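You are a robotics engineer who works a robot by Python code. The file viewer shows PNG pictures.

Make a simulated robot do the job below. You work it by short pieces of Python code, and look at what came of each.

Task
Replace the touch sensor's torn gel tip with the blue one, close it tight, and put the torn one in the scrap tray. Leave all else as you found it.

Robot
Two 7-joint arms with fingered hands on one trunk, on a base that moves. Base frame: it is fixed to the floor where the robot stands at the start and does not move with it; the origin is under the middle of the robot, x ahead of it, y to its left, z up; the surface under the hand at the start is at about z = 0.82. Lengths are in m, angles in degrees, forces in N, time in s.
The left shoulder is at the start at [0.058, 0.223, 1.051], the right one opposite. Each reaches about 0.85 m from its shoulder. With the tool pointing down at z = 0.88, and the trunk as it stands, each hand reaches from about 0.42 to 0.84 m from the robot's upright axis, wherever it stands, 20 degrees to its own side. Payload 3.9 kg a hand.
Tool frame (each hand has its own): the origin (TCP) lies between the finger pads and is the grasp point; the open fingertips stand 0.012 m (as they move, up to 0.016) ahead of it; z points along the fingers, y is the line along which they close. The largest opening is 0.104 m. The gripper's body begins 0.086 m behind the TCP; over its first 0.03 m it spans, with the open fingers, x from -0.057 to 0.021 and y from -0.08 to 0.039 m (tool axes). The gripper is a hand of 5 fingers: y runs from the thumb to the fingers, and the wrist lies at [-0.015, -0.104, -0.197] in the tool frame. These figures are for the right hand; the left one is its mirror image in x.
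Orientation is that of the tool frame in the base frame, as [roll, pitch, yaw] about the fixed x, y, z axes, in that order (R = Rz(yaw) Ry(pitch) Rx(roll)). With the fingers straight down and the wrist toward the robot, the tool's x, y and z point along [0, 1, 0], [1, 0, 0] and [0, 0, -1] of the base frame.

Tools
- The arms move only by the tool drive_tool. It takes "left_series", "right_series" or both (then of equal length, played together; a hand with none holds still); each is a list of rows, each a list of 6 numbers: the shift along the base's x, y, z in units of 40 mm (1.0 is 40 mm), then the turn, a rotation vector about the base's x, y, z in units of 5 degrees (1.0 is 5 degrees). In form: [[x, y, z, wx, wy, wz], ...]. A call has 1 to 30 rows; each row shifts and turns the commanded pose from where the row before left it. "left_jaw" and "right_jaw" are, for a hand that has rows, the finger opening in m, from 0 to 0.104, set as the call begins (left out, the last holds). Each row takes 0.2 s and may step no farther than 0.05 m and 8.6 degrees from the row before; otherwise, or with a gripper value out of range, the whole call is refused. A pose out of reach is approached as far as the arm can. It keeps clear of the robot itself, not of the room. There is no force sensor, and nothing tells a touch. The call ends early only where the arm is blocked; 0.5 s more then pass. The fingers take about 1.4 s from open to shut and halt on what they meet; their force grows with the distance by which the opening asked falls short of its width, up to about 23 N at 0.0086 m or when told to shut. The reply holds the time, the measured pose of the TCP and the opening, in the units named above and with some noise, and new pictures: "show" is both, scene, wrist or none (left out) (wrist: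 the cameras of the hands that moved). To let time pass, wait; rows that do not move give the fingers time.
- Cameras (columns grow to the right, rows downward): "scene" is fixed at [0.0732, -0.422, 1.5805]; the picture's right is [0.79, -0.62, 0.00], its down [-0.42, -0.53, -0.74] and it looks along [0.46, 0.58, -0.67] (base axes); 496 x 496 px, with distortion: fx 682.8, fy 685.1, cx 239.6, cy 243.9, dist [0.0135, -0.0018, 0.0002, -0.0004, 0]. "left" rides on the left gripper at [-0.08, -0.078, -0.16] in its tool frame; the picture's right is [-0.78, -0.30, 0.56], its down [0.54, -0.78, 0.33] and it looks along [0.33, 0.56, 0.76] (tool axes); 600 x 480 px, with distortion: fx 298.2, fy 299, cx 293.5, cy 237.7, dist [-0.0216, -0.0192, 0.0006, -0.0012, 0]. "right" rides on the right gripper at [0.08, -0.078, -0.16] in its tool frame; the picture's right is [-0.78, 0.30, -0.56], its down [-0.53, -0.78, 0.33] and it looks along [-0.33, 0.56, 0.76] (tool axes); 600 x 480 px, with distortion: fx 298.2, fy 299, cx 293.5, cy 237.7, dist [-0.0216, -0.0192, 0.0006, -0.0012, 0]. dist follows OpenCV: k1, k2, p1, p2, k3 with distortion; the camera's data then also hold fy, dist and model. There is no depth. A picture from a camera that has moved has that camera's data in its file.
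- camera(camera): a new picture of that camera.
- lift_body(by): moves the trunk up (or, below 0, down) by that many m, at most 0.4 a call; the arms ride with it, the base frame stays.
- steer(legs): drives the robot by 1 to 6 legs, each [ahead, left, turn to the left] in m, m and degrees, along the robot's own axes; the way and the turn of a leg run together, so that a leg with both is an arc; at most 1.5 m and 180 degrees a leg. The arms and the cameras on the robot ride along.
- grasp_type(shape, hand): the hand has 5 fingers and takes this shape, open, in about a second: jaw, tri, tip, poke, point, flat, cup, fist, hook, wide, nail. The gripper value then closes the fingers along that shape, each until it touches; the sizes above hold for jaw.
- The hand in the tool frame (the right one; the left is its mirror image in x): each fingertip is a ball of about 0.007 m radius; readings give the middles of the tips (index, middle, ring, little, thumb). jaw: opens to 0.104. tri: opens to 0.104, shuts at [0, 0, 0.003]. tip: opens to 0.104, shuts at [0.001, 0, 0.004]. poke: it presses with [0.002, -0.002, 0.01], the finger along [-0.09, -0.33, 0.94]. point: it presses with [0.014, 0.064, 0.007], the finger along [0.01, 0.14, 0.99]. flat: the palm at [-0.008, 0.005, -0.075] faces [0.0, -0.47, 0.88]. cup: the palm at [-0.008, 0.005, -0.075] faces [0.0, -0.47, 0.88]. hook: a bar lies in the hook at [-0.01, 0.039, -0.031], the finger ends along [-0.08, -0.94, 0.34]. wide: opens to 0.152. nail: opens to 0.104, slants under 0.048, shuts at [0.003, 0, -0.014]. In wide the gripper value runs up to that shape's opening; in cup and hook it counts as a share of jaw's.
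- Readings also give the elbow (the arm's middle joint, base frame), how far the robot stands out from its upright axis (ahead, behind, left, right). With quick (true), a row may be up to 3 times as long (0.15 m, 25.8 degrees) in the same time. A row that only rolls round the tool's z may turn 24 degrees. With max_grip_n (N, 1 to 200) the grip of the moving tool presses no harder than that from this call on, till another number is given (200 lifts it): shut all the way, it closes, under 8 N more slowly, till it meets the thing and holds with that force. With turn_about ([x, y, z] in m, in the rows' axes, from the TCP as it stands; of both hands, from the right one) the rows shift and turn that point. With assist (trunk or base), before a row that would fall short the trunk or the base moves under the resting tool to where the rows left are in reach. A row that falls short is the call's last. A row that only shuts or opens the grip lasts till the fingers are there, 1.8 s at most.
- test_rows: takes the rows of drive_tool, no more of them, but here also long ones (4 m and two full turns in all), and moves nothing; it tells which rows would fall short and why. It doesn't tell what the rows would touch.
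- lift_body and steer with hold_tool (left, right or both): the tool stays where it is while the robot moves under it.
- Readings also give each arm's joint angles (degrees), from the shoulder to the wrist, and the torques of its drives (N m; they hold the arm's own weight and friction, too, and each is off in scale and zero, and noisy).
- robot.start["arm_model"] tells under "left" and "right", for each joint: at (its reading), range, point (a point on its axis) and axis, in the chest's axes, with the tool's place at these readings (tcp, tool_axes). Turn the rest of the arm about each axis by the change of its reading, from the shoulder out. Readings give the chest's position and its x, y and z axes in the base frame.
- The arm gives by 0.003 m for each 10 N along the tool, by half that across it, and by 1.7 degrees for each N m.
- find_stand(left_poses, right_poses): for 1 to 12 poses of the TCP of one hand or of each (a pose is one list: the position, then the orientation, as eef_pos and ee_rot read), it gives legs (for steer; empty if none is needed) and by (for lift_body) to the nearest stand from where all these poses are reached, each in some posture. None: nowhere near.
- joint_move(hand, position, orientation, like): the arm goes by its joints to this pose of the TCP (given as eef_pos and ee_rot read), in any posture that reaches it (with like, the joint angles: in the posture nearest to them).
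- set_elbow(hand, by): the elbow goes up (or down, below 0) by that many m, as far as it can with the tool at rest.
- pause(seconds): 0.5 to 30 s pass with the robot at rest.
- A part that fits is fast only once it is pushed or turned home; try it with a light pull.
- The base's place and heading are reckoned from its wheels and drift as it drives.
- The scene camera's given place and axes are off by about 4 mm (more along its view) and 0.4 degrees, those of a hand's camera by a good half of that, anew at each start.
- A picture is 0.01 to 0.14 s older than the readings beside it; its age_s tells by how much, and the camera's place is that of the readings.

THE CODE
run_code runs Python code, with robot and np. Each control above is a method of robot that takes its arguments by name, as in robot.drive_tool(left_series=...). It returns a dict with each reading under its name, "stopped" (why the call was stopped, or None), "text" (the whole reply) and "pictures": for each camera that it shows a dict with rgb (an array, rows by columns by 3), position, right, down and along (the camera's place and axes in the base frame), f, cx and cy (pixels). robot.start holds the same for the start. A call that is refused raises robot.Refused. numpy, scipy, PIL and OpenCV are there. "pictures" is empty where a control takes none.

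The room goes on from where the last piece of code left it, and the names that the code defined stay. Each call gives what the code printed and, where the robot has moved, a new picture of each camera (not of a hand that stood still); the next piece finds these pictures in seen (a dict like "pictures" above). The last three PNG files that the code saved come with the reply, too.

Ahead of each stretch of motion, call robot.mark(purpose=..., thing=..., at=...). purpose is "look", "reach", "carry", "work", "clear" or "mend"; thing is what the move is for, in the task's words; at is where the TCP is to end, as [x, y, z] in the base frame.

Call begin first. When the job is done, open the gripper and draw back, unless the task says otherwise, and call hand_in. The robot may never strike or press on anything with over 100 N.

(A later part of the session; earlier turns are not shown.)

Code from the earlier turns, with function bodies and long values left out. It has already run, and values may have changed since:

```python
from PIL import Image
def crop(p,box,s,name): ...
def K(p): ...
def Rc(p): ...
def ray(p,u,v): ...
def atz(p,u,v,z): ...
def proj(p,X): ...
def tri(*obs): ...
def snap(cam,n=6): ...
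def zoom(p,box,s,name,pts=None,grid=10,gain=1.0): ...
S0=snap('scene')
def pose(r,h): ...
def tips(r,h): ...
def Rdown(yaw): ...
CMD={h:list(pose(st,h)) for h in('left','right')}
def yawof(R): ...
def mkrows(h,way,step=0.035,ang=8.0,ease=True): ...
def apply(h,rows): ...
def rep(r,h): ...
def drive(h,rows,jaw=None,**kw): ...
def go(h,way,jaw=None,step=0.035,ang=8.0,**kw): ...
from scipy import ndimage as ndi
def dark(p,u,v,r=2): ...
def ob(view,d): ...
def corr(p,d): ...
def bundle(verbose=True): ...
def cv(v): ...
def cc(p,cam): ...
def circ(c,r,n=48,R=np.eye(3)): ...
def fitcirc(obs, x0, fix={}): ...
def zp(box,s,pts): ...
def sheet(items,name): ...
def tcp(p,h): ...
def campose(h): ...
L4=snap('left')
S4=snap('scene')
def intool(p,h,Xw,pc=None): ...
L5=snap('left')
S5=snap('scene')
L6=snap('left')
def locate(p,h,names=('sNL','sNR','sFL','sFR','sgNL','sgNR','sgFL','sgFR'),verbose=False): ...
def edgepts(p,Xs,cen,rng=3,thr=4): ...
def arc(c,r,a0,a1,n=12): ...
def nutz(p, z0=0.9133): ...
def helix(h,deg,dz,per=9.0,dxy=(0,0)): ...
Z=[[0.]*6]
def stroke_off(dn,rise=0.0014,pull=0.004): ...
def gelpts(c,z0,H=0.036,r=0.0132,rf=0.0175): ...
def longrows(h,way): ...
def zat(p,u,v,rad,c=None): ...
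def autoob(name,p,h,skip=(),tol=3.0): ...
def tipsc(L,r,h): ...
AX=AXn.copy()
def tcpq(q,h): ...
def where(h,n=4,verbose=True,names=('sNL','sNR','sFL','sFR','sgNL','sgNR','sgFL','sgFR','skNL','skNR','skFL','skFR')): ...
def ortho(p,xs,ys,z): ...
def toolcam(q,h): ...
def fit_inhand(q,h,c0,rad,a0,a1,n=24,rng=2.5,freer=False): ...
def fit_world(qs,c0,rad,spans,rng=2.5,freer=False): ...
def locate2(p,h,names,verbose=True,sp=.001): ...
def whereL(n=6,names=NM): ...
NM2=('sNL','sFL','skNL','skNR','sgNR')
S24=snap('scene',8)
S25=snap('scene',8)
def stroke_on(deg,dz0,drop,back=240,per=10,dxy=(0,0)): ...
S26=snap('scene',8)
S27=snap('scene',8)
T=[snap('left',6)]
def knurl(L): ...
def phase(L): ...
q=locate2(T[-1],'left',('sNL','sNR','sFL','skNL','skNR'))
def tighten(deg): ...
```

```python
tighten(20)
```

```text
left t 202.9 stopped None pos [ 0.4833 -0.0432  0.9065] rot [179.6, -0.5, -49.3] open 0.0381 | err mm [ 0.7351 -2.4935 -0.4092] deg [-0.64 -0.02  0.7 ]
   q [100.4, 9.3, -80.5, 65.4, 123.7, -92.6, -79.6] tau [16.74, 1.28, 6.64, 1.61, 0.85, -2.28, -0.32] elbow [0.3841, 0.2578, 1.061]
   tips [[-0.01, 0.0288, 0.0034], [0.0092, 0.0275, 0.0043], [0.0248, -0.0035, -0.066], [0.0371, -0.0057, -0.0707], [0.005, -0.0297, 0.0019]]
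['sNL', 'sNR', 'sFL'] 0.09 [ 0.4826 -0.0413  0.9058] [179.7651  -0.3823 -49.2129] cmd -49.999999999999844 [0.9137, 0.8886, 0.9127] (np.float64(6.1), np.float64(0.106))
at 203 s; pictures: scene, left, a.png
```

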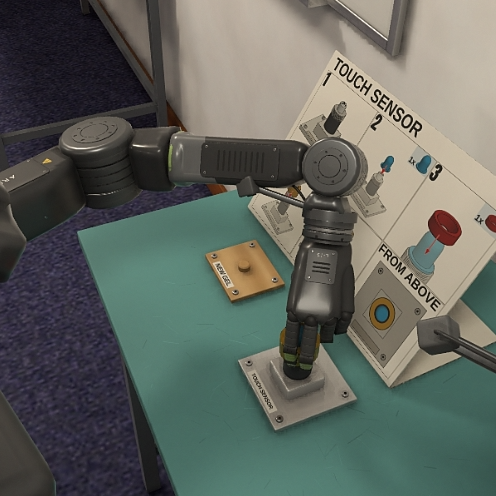

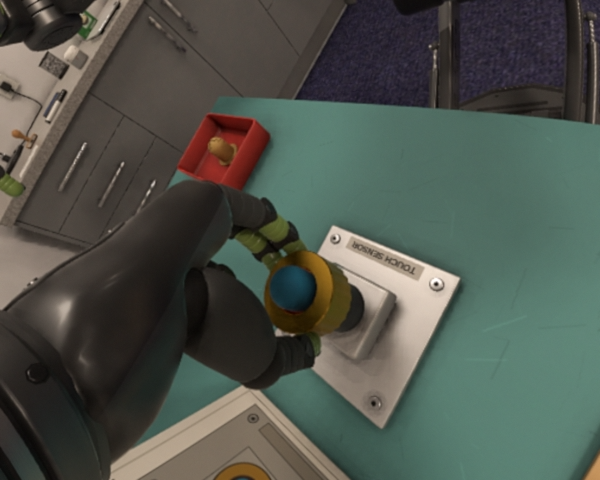

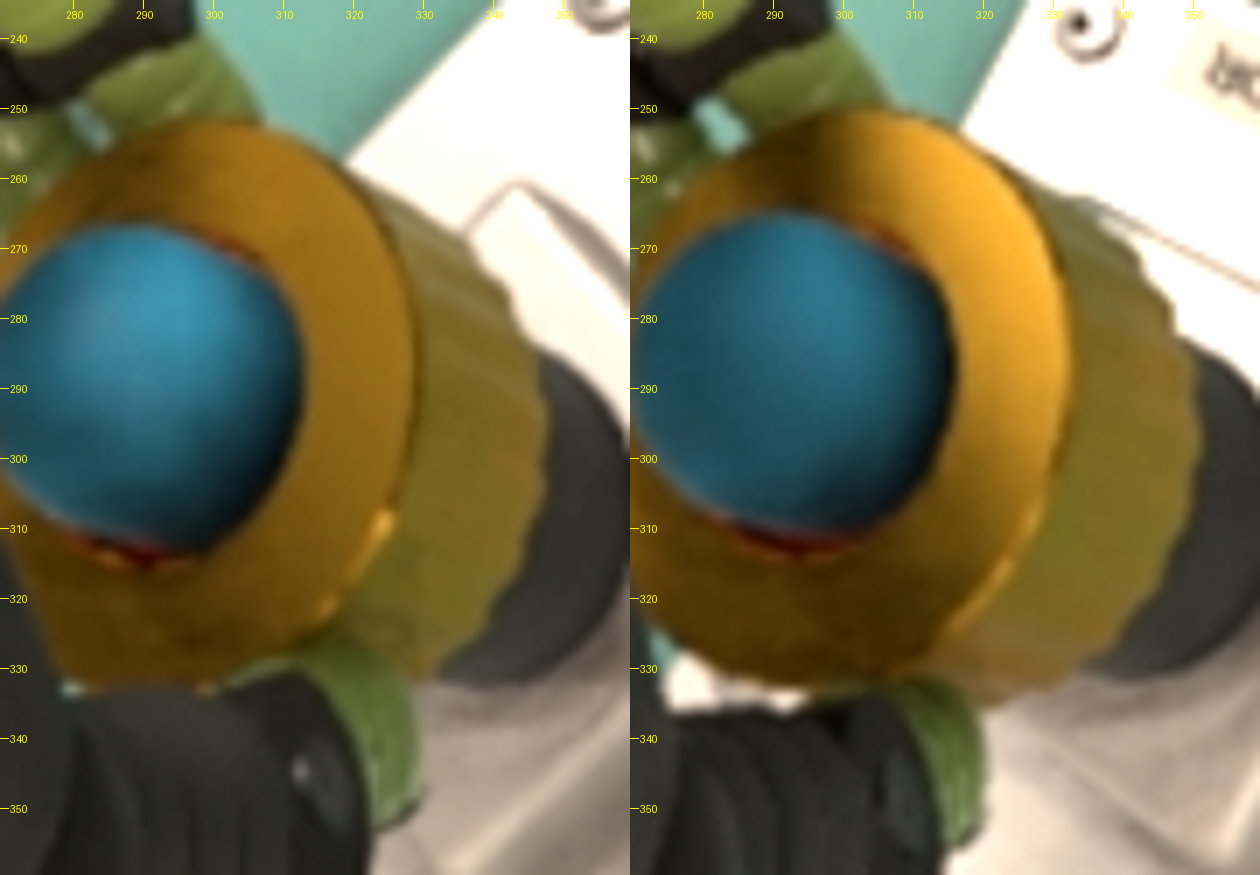

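```python
def wphase(L,names=('sNL','sNR','sFL','sFR','skNL')):
    q=locate2(L,'left',names,verbose=False); y=yawof(tcpq(q,'left')[1])[2]; ph=phase(L)[0]
    return round(y,1),ph,round((y-ph)%15,1)
print('original',wphase(L4,NM2),wphase(L5,NM2+('sFR',)),'free',wphase(L6,('sNL','sNR','sFL')))
tighten(6)
for x in T[2:]: print(wphase(x,('sNL','sNR','sFL')))
```

```text
original (np.float64(-89.9), np.float64(13.2), np.float64(1.9)) (np.float64(-90.0), np.float64(12.6), np.float64(2.4)) free (np.float64(-29.9), np.float64(13.0), np.float64(2.1))
left t 203.7 stopped None pos [ 0.4834 -0.0445  0.9061] rot [179.7, -0.5, -55.1] open 0.0383 | err mm [ 0.8351 -3.7935 -0.7092] deg [-0.58 -0.04  0.9 ]
   q [100.5, 6.9, -80.2, 62.0, 123.7, -96.7, -85.0] tau [16.19, 2.4, 5.87, 1.67, 0.99, -3.35, -0.27] elbow [0.386, 0.2424, 1.0589]
   tips [[-0.0087, 0.0293, 0.0041], [0.01, 0.0262, 0.0045], [0.0248, -0.0035, -0.066], [0.0371, -0.0057, -0.0707], [0.0011, -0.0288, 0.0031]]
['sNL', 'sNR', 'sFL'] 0.2 [ 0.4833 -0.0426  0.906 ] [179.7544  -0.5757 -54.9595] cmd -55.999999999999865 [0.9133, 0.8884, 0.9124] (np.float64(7.5), np.float64(0.16))
(np.float64(0.6), np.float64(11.6), np.float64(4.0))
(np.float64(-21.6), np.float64(8.3), np.float64(0.1))
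(np.float64(-29.5), np.float64(7.4), np.float64(8.1))
(np.float64(-49.2), np.float64(6.1), np.float64(4.7))
(np.float64(-55.0), np.float64(7.5), np.float64(12.5))
at 204 s; pictures: scene, left, a.png
```

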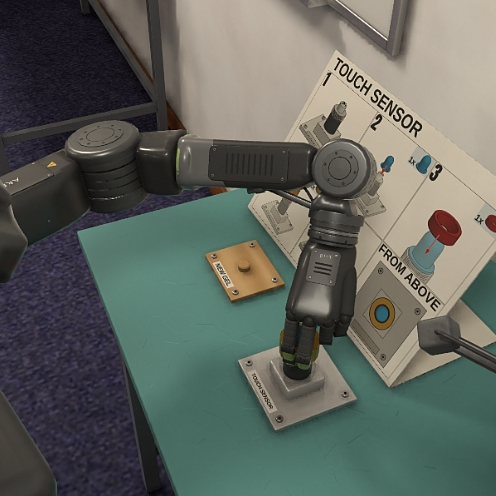

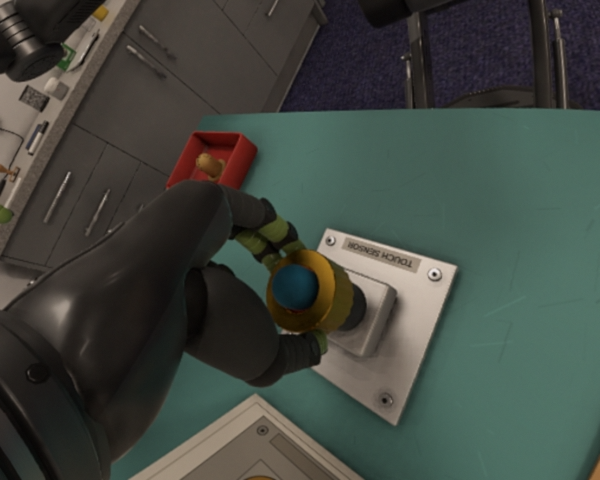

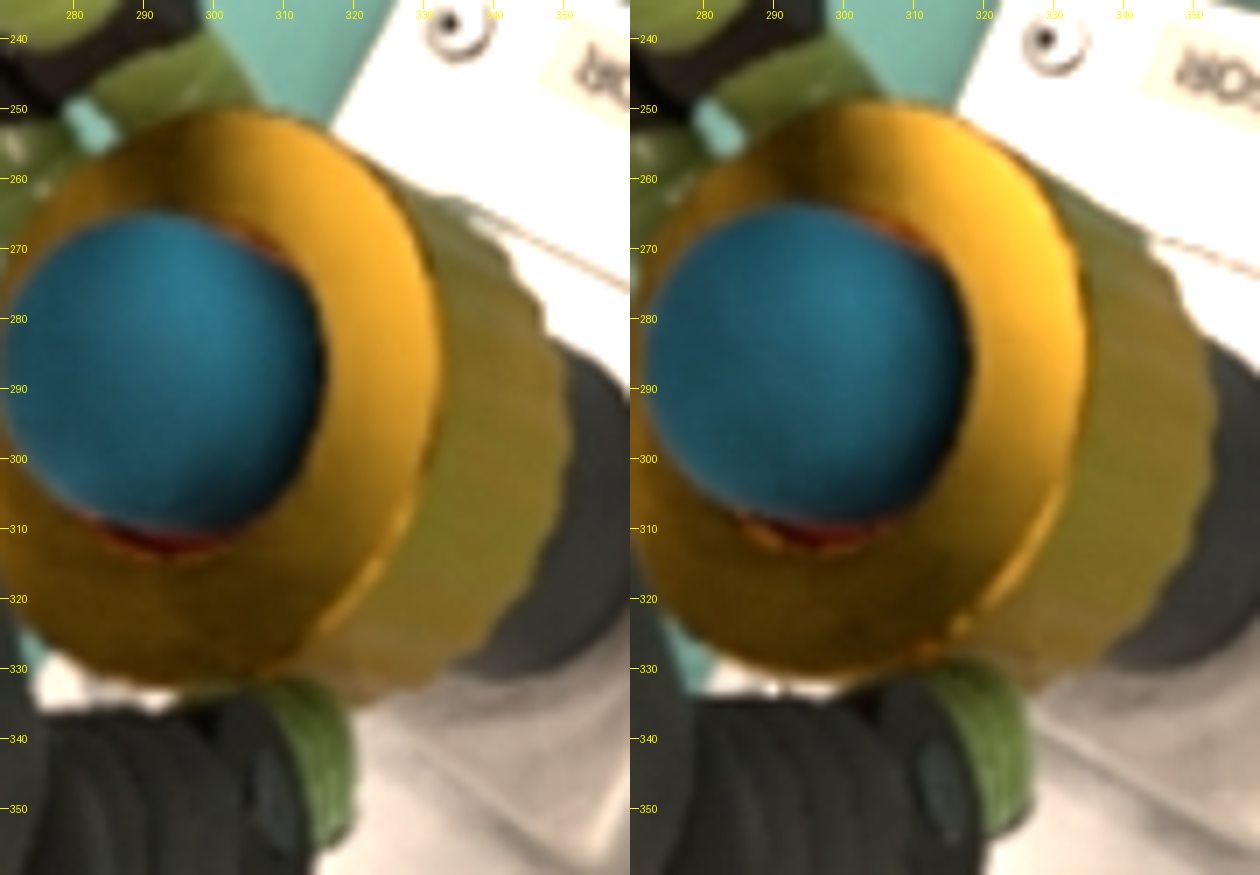

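```python
def worldphase(L,names):
    q=locate2(L,'left',names,verbose=False); a0=np.degrees(np.arctan2(*(q['position'][:2]-AX)[::-1]))
    c=np.r_[AX,0.8885]
    e=edgepts(q,arc(c,0.0253,a0-50,a0+35,171),None,rng=2,thr=1.5)
    W=np.array([atz(q,u,v,c[2])[:2]-c[:2] for u,v in e]); a=(np.degrees(np.arctan2(W[:,1],W[:,0]))-a0+180)%360-180; rr=np.linalg.norm(W,axis=1)*1000
    rr=np.clip(rr-np.polyval(np.polyfit(a,rr,3),a),-.5,.5); z=np.mean(rr*np.exp(1j*24*np.radians(a+a0)))
    return round(yawof(tcpq(q,'left')[1])[2],1),round(np.degrees(np.angle(z))/24%15,1),round(abs(z),3),(a+a0,rr)
import matplotlib; matplotlib.use('Agg'); import matplotlib.pyplot as plt
print('orig',worldphase(L4,NM2)[:3],worldphase(L5,NM2+('sFR',))[:3])
fig,ax=plt.subplots(figsize=(12,6))
for i,x in enumerate(T[2:]):
    w=worldphase(x,('sNL','sNR','sFL')); print(w[:3]); ax.plot(w[3][0]%360,w[3][1]+i,'.-')
ax.grid(); fig.savefig('a.png')
```

```text
Traceback (most recent call last):
  File "code66", line 9, in <module>
    import matplotlib; matplotlib.use('Agg'); import matplotlib.pyplot as plt
    ^^^^^^^^^^^^^^^^^
ModuleNotFoundError: No module named 'matplotlib'
at 204 s; pictures: none, as the robot has not moved
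```

```python
print('orig',worldphase(L4,NM2)[:3],worldphase(L5,NM2+('sFR',))[:3])
ims=[]
for i,x in enumerate(T[2:]):
    w=worldphase(x,('sNL','sNR','sFL')); print(w[:3])
    q=locate2(x,'left',('sNL','sNR','sFL'),verbose=False)
    A_,R_=np.meshgrid(np.radians(np.arange(30,200,0.125)),np.arange(0.020,0.029,0.00007))
    G=np.c_[AX[0]+(R_*np.cos(A_)).ravel(),AX[1]+(R_*np.sin(A_)).ravel(),np.full(A_.size,0.8885)]
    uv=proj(q,G); ims.append(np.stack([ndi.map_coordinates(q['rgb'][...,k].astype(float),[uv[:,1],uv[:,0]],order=3) for k in range(3)],1).reshape(*A_.shape,3))
im=np.clip(np.vstack(ims)*1.8,0,255).astype(np.uint8); im[:,::120]=(255,0,255); Image.fromarray(im).save('a.png')
```

```text
orig (np.float64(-89.9), np.float64(1.8), np.float64(0.082)) (np.float64(-90.0), np.float64(1.8), np.float64(0.108))
(np.float64(0.6), np.float64(3.5), np.float64(0.125))
(np.float64(-21.6), np.float64(0.1), np.float64(0.114))
(np.float64(-29.5), np.float64(7.8), np.float64(0.145))
(np.float64(-49.2), np.float64(12.9), np.float64(0.103))
(np.float64(-55.0), np.float64(12.2), np.float64(0.15))
at 204 s; pictures: a.png
```

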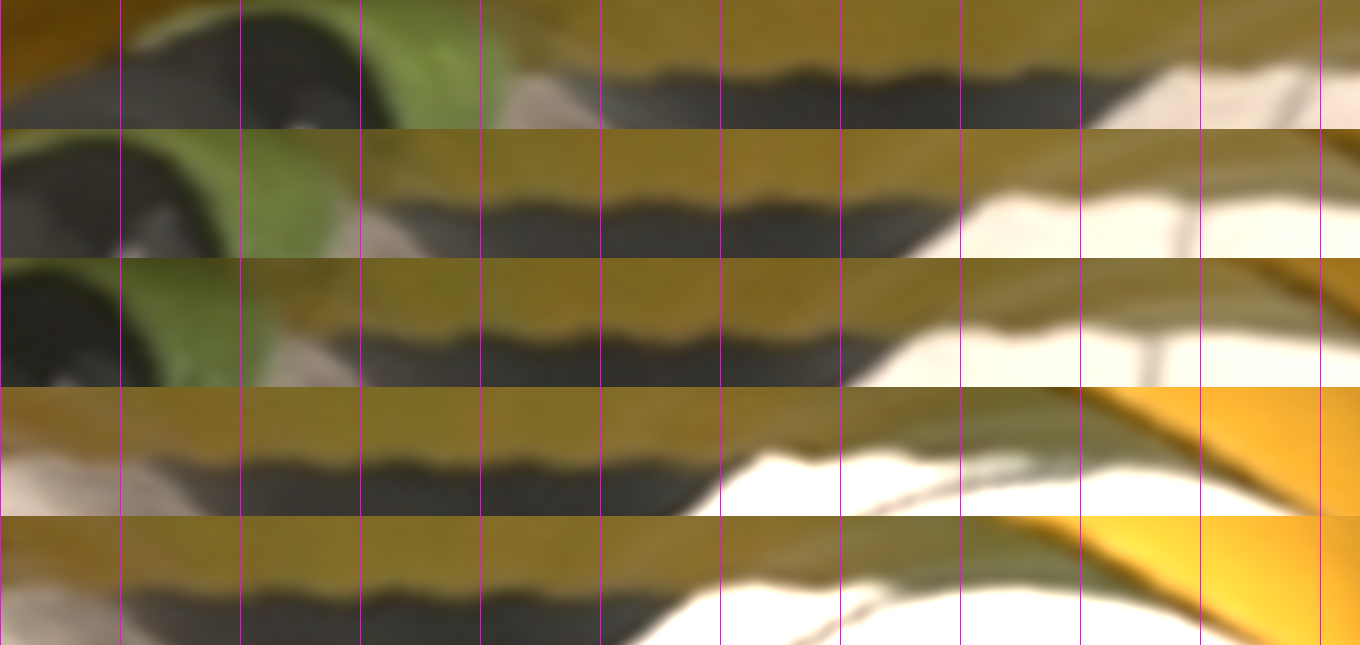

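```python
def edge_v(S,us,v0,v1,ch):
    out=[]
    for u in us:
        col=S['rgb'][v0:v1,u].astype(float); f=ch(col)
        hi,lo=f[:2].mean(),f[-2:].mean(); out.append(v0+np.clip((f-lo)/(hi-lo),-.1,1.1).sum())
    return np.array(out)
ch=lambda c:c[:,1]-c[:,2]
us=range(294,306)
b0=edge_v(S0,us,358,371,ch)
s=cc(S0,'scene'); k=(proj(s,[0.462,-0.057,0.8885])-proj(s,[0.462,-0.057,0.8895]))[0,1]; print('px/mm',k)
res=[]
for nm,S in(('S4',S4),('S5',S5),('240',S24),('480',S25),('720',S26),('960',S27)):
    d=(b0-edge_v(S,us,358,371,ch)).mean()/k; res.append(d); print(nm,round(d,2))
pf=np.polyfit([240,480,720,960],np.array(res[2:])-res[1],1); print('mm/turn',pf[0]*360,'zero at',-pf[1]/pf[0],'now',960+182)
```

```text
px/mm 0.4924347157685247
S4 -0.62
S5 -0.5
240 3.21
480 2.3
720 1.29
960 0.33
mm/turn -1.447059851309952 zero at 1168.3039603636905 now 1142
at 204 s; pictures: none, as the robot has not moved
```

```python
robot.mark(purpose='clear',thing="the touch sensor's brass nut",at=[0.49,0.14,1.03])
r=drive('left',Z,jaw=0.08)
print(worldphase(snap('left',6),('sNL','sNR','sFL'))[:3])
p0=CMD['left'][0]
rows=mkrows('left',[(p0+[0,0,0.045],None),(p0+[0,0.025,0.075],Rdown(-45)),([0.49,0.14,1.03],Rdown(10))],step=0.03)
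t=robot.test_rows(left_series=rows)['text']; assert t.startswith('every'),t
r=drive('left',rows)
SF=snap('scene',12); LF=snap('left',8); RF=snap('right',4)
print('height vs start, mm',((b0-edge_v(SF,us,358,371,ch)).mean()/k).round(2))
sheet([zoom(S0,(265,310,335,390),9,None),zoom(SF,(265,310,335,390),9,None)],'a.png')
Image.fromarray(LF['rgb']).resize((1200,960),Image.BICUBIC).save('b.png')
sheet([Image.fromarray(S0['rgb']),Image.fromarray(SF['rgb']),Image.fromarray(RF['rgb'])],'c.png')
```

```text
left t 205.3 stopped None pos [ 0.4811 -0.0383  0.9056] rot [179.7, 0.0, -56.1] open 0.0808 | err mm [-1.4649  2.4065 -1.2092] deg [-0.17  0.25 -0.1 ]
   q [100.5, 6.7, -80.3, 61.7, 123.8, -97.8, -85.6] tau [16.87, -0.44, 7.18, 1.08, 0.85, -0.06, -0.18] elbow [0.3839, 0.2434, 1.0566]
   tips [[-0.0097, 0.0464, 0.0037], [0.0094, 0.0463, 0.0035], [0.0256, -0.007, -0.0556], [0.0361, -0.0078, -0.0629], [-0.0004, -0.0482, 0.0027]]
(np.float64(-56.0), np.float64(13.5), np.float64(0.152))
left t 208.0 stopped None pos [0.4889 0.1414 1.0295] rot [-179.9, 0.2, 10.0] open 0.0809 | err mm [-1.1  1.4 -0.5] deg [ 0.06  0.21 -0.  ]
   q [114.8, 46.9, -78.8, 93.3, 120.3, -78.7, -28.6] tau [13.49, -2.39, 7.94, -0.79, 0.48, 0.49, -0.26] elbow [0.2883, 0.453, 1.1144]
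   tips [[-0.0097, 0.0464, 0.0037], [0.0094, 0.0463, 0.0035], [0.0251, -0.0061, -0.0546], [0.0372, -0.0079, -0.0624], [-0.0004, -0.0482, 0.0027]]
height vs start, mm 0.04
at 208 s; pictures: scene, left, a.png, b.png, c.png
```

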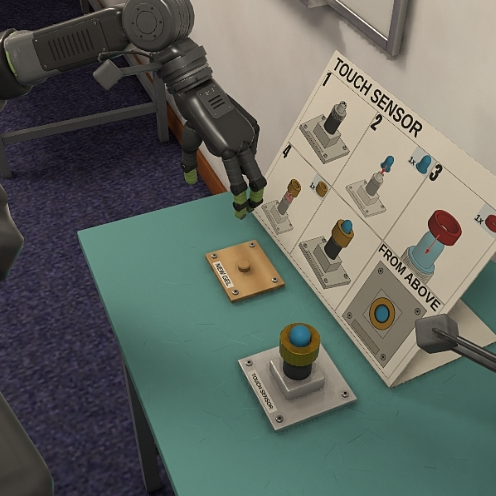

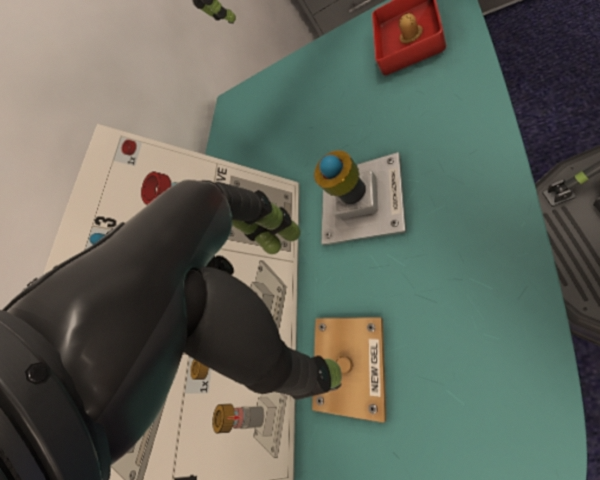

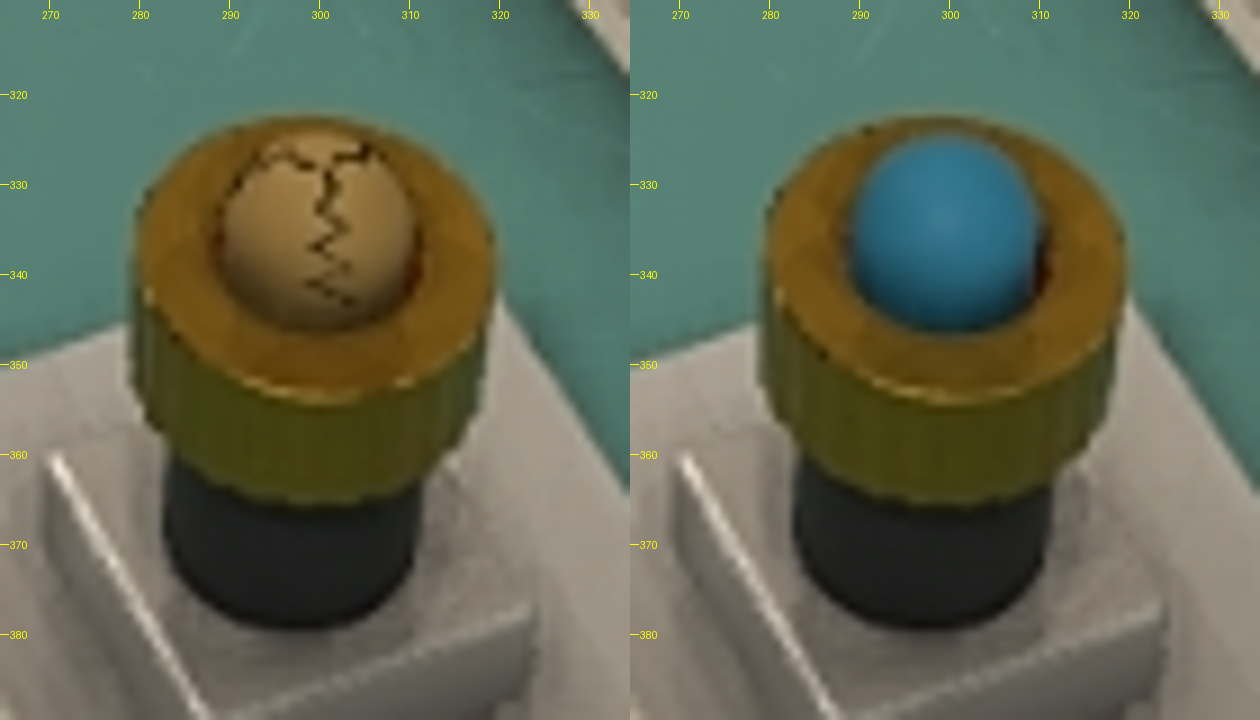

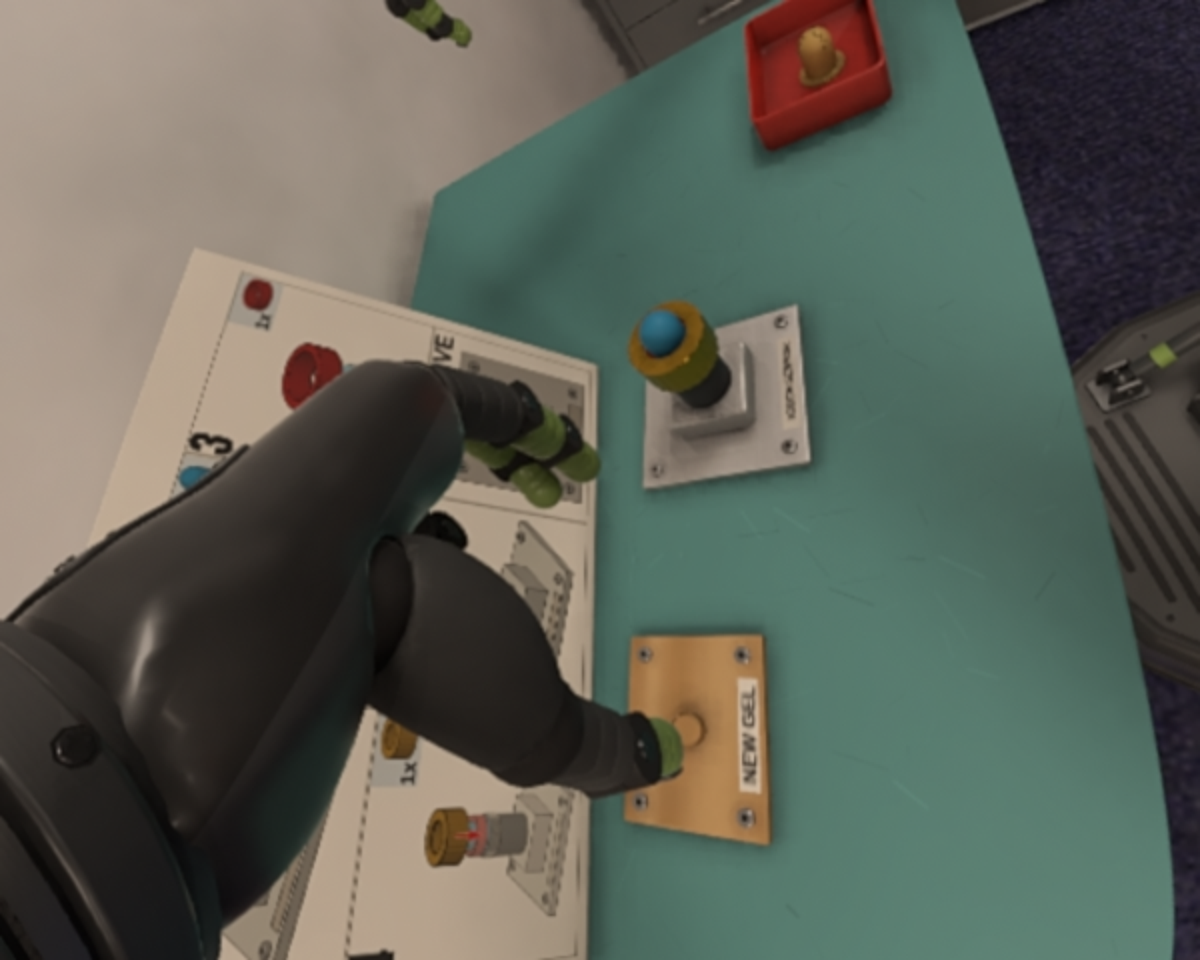

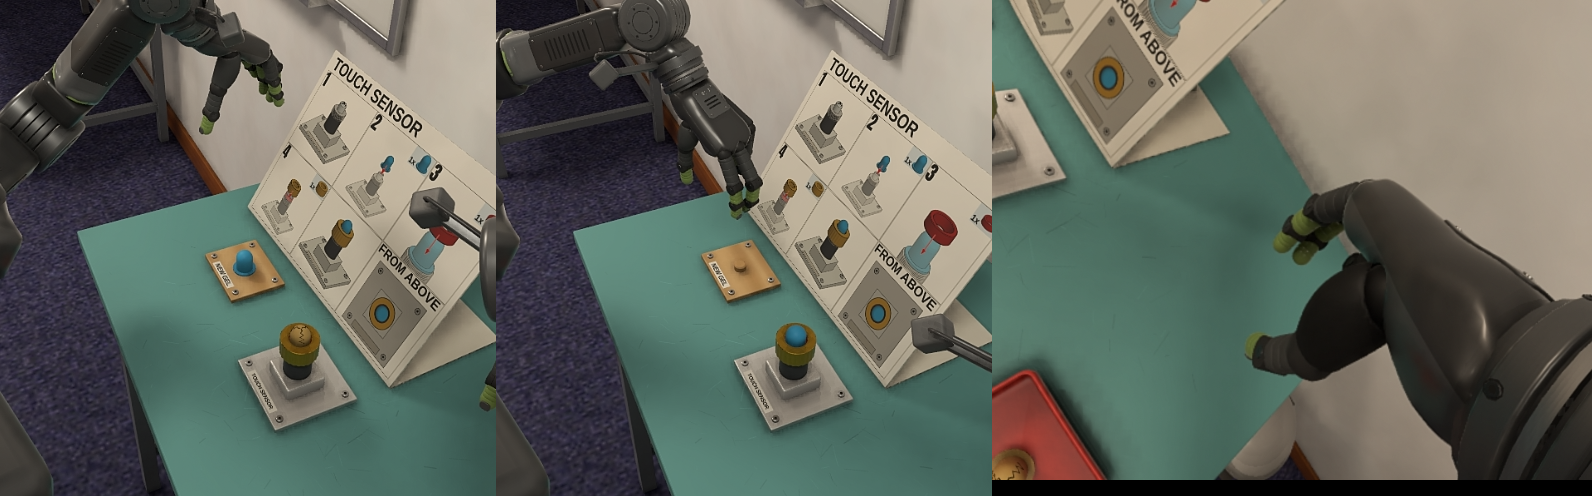

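Request:
hand_in()

```text
Handed in.
```

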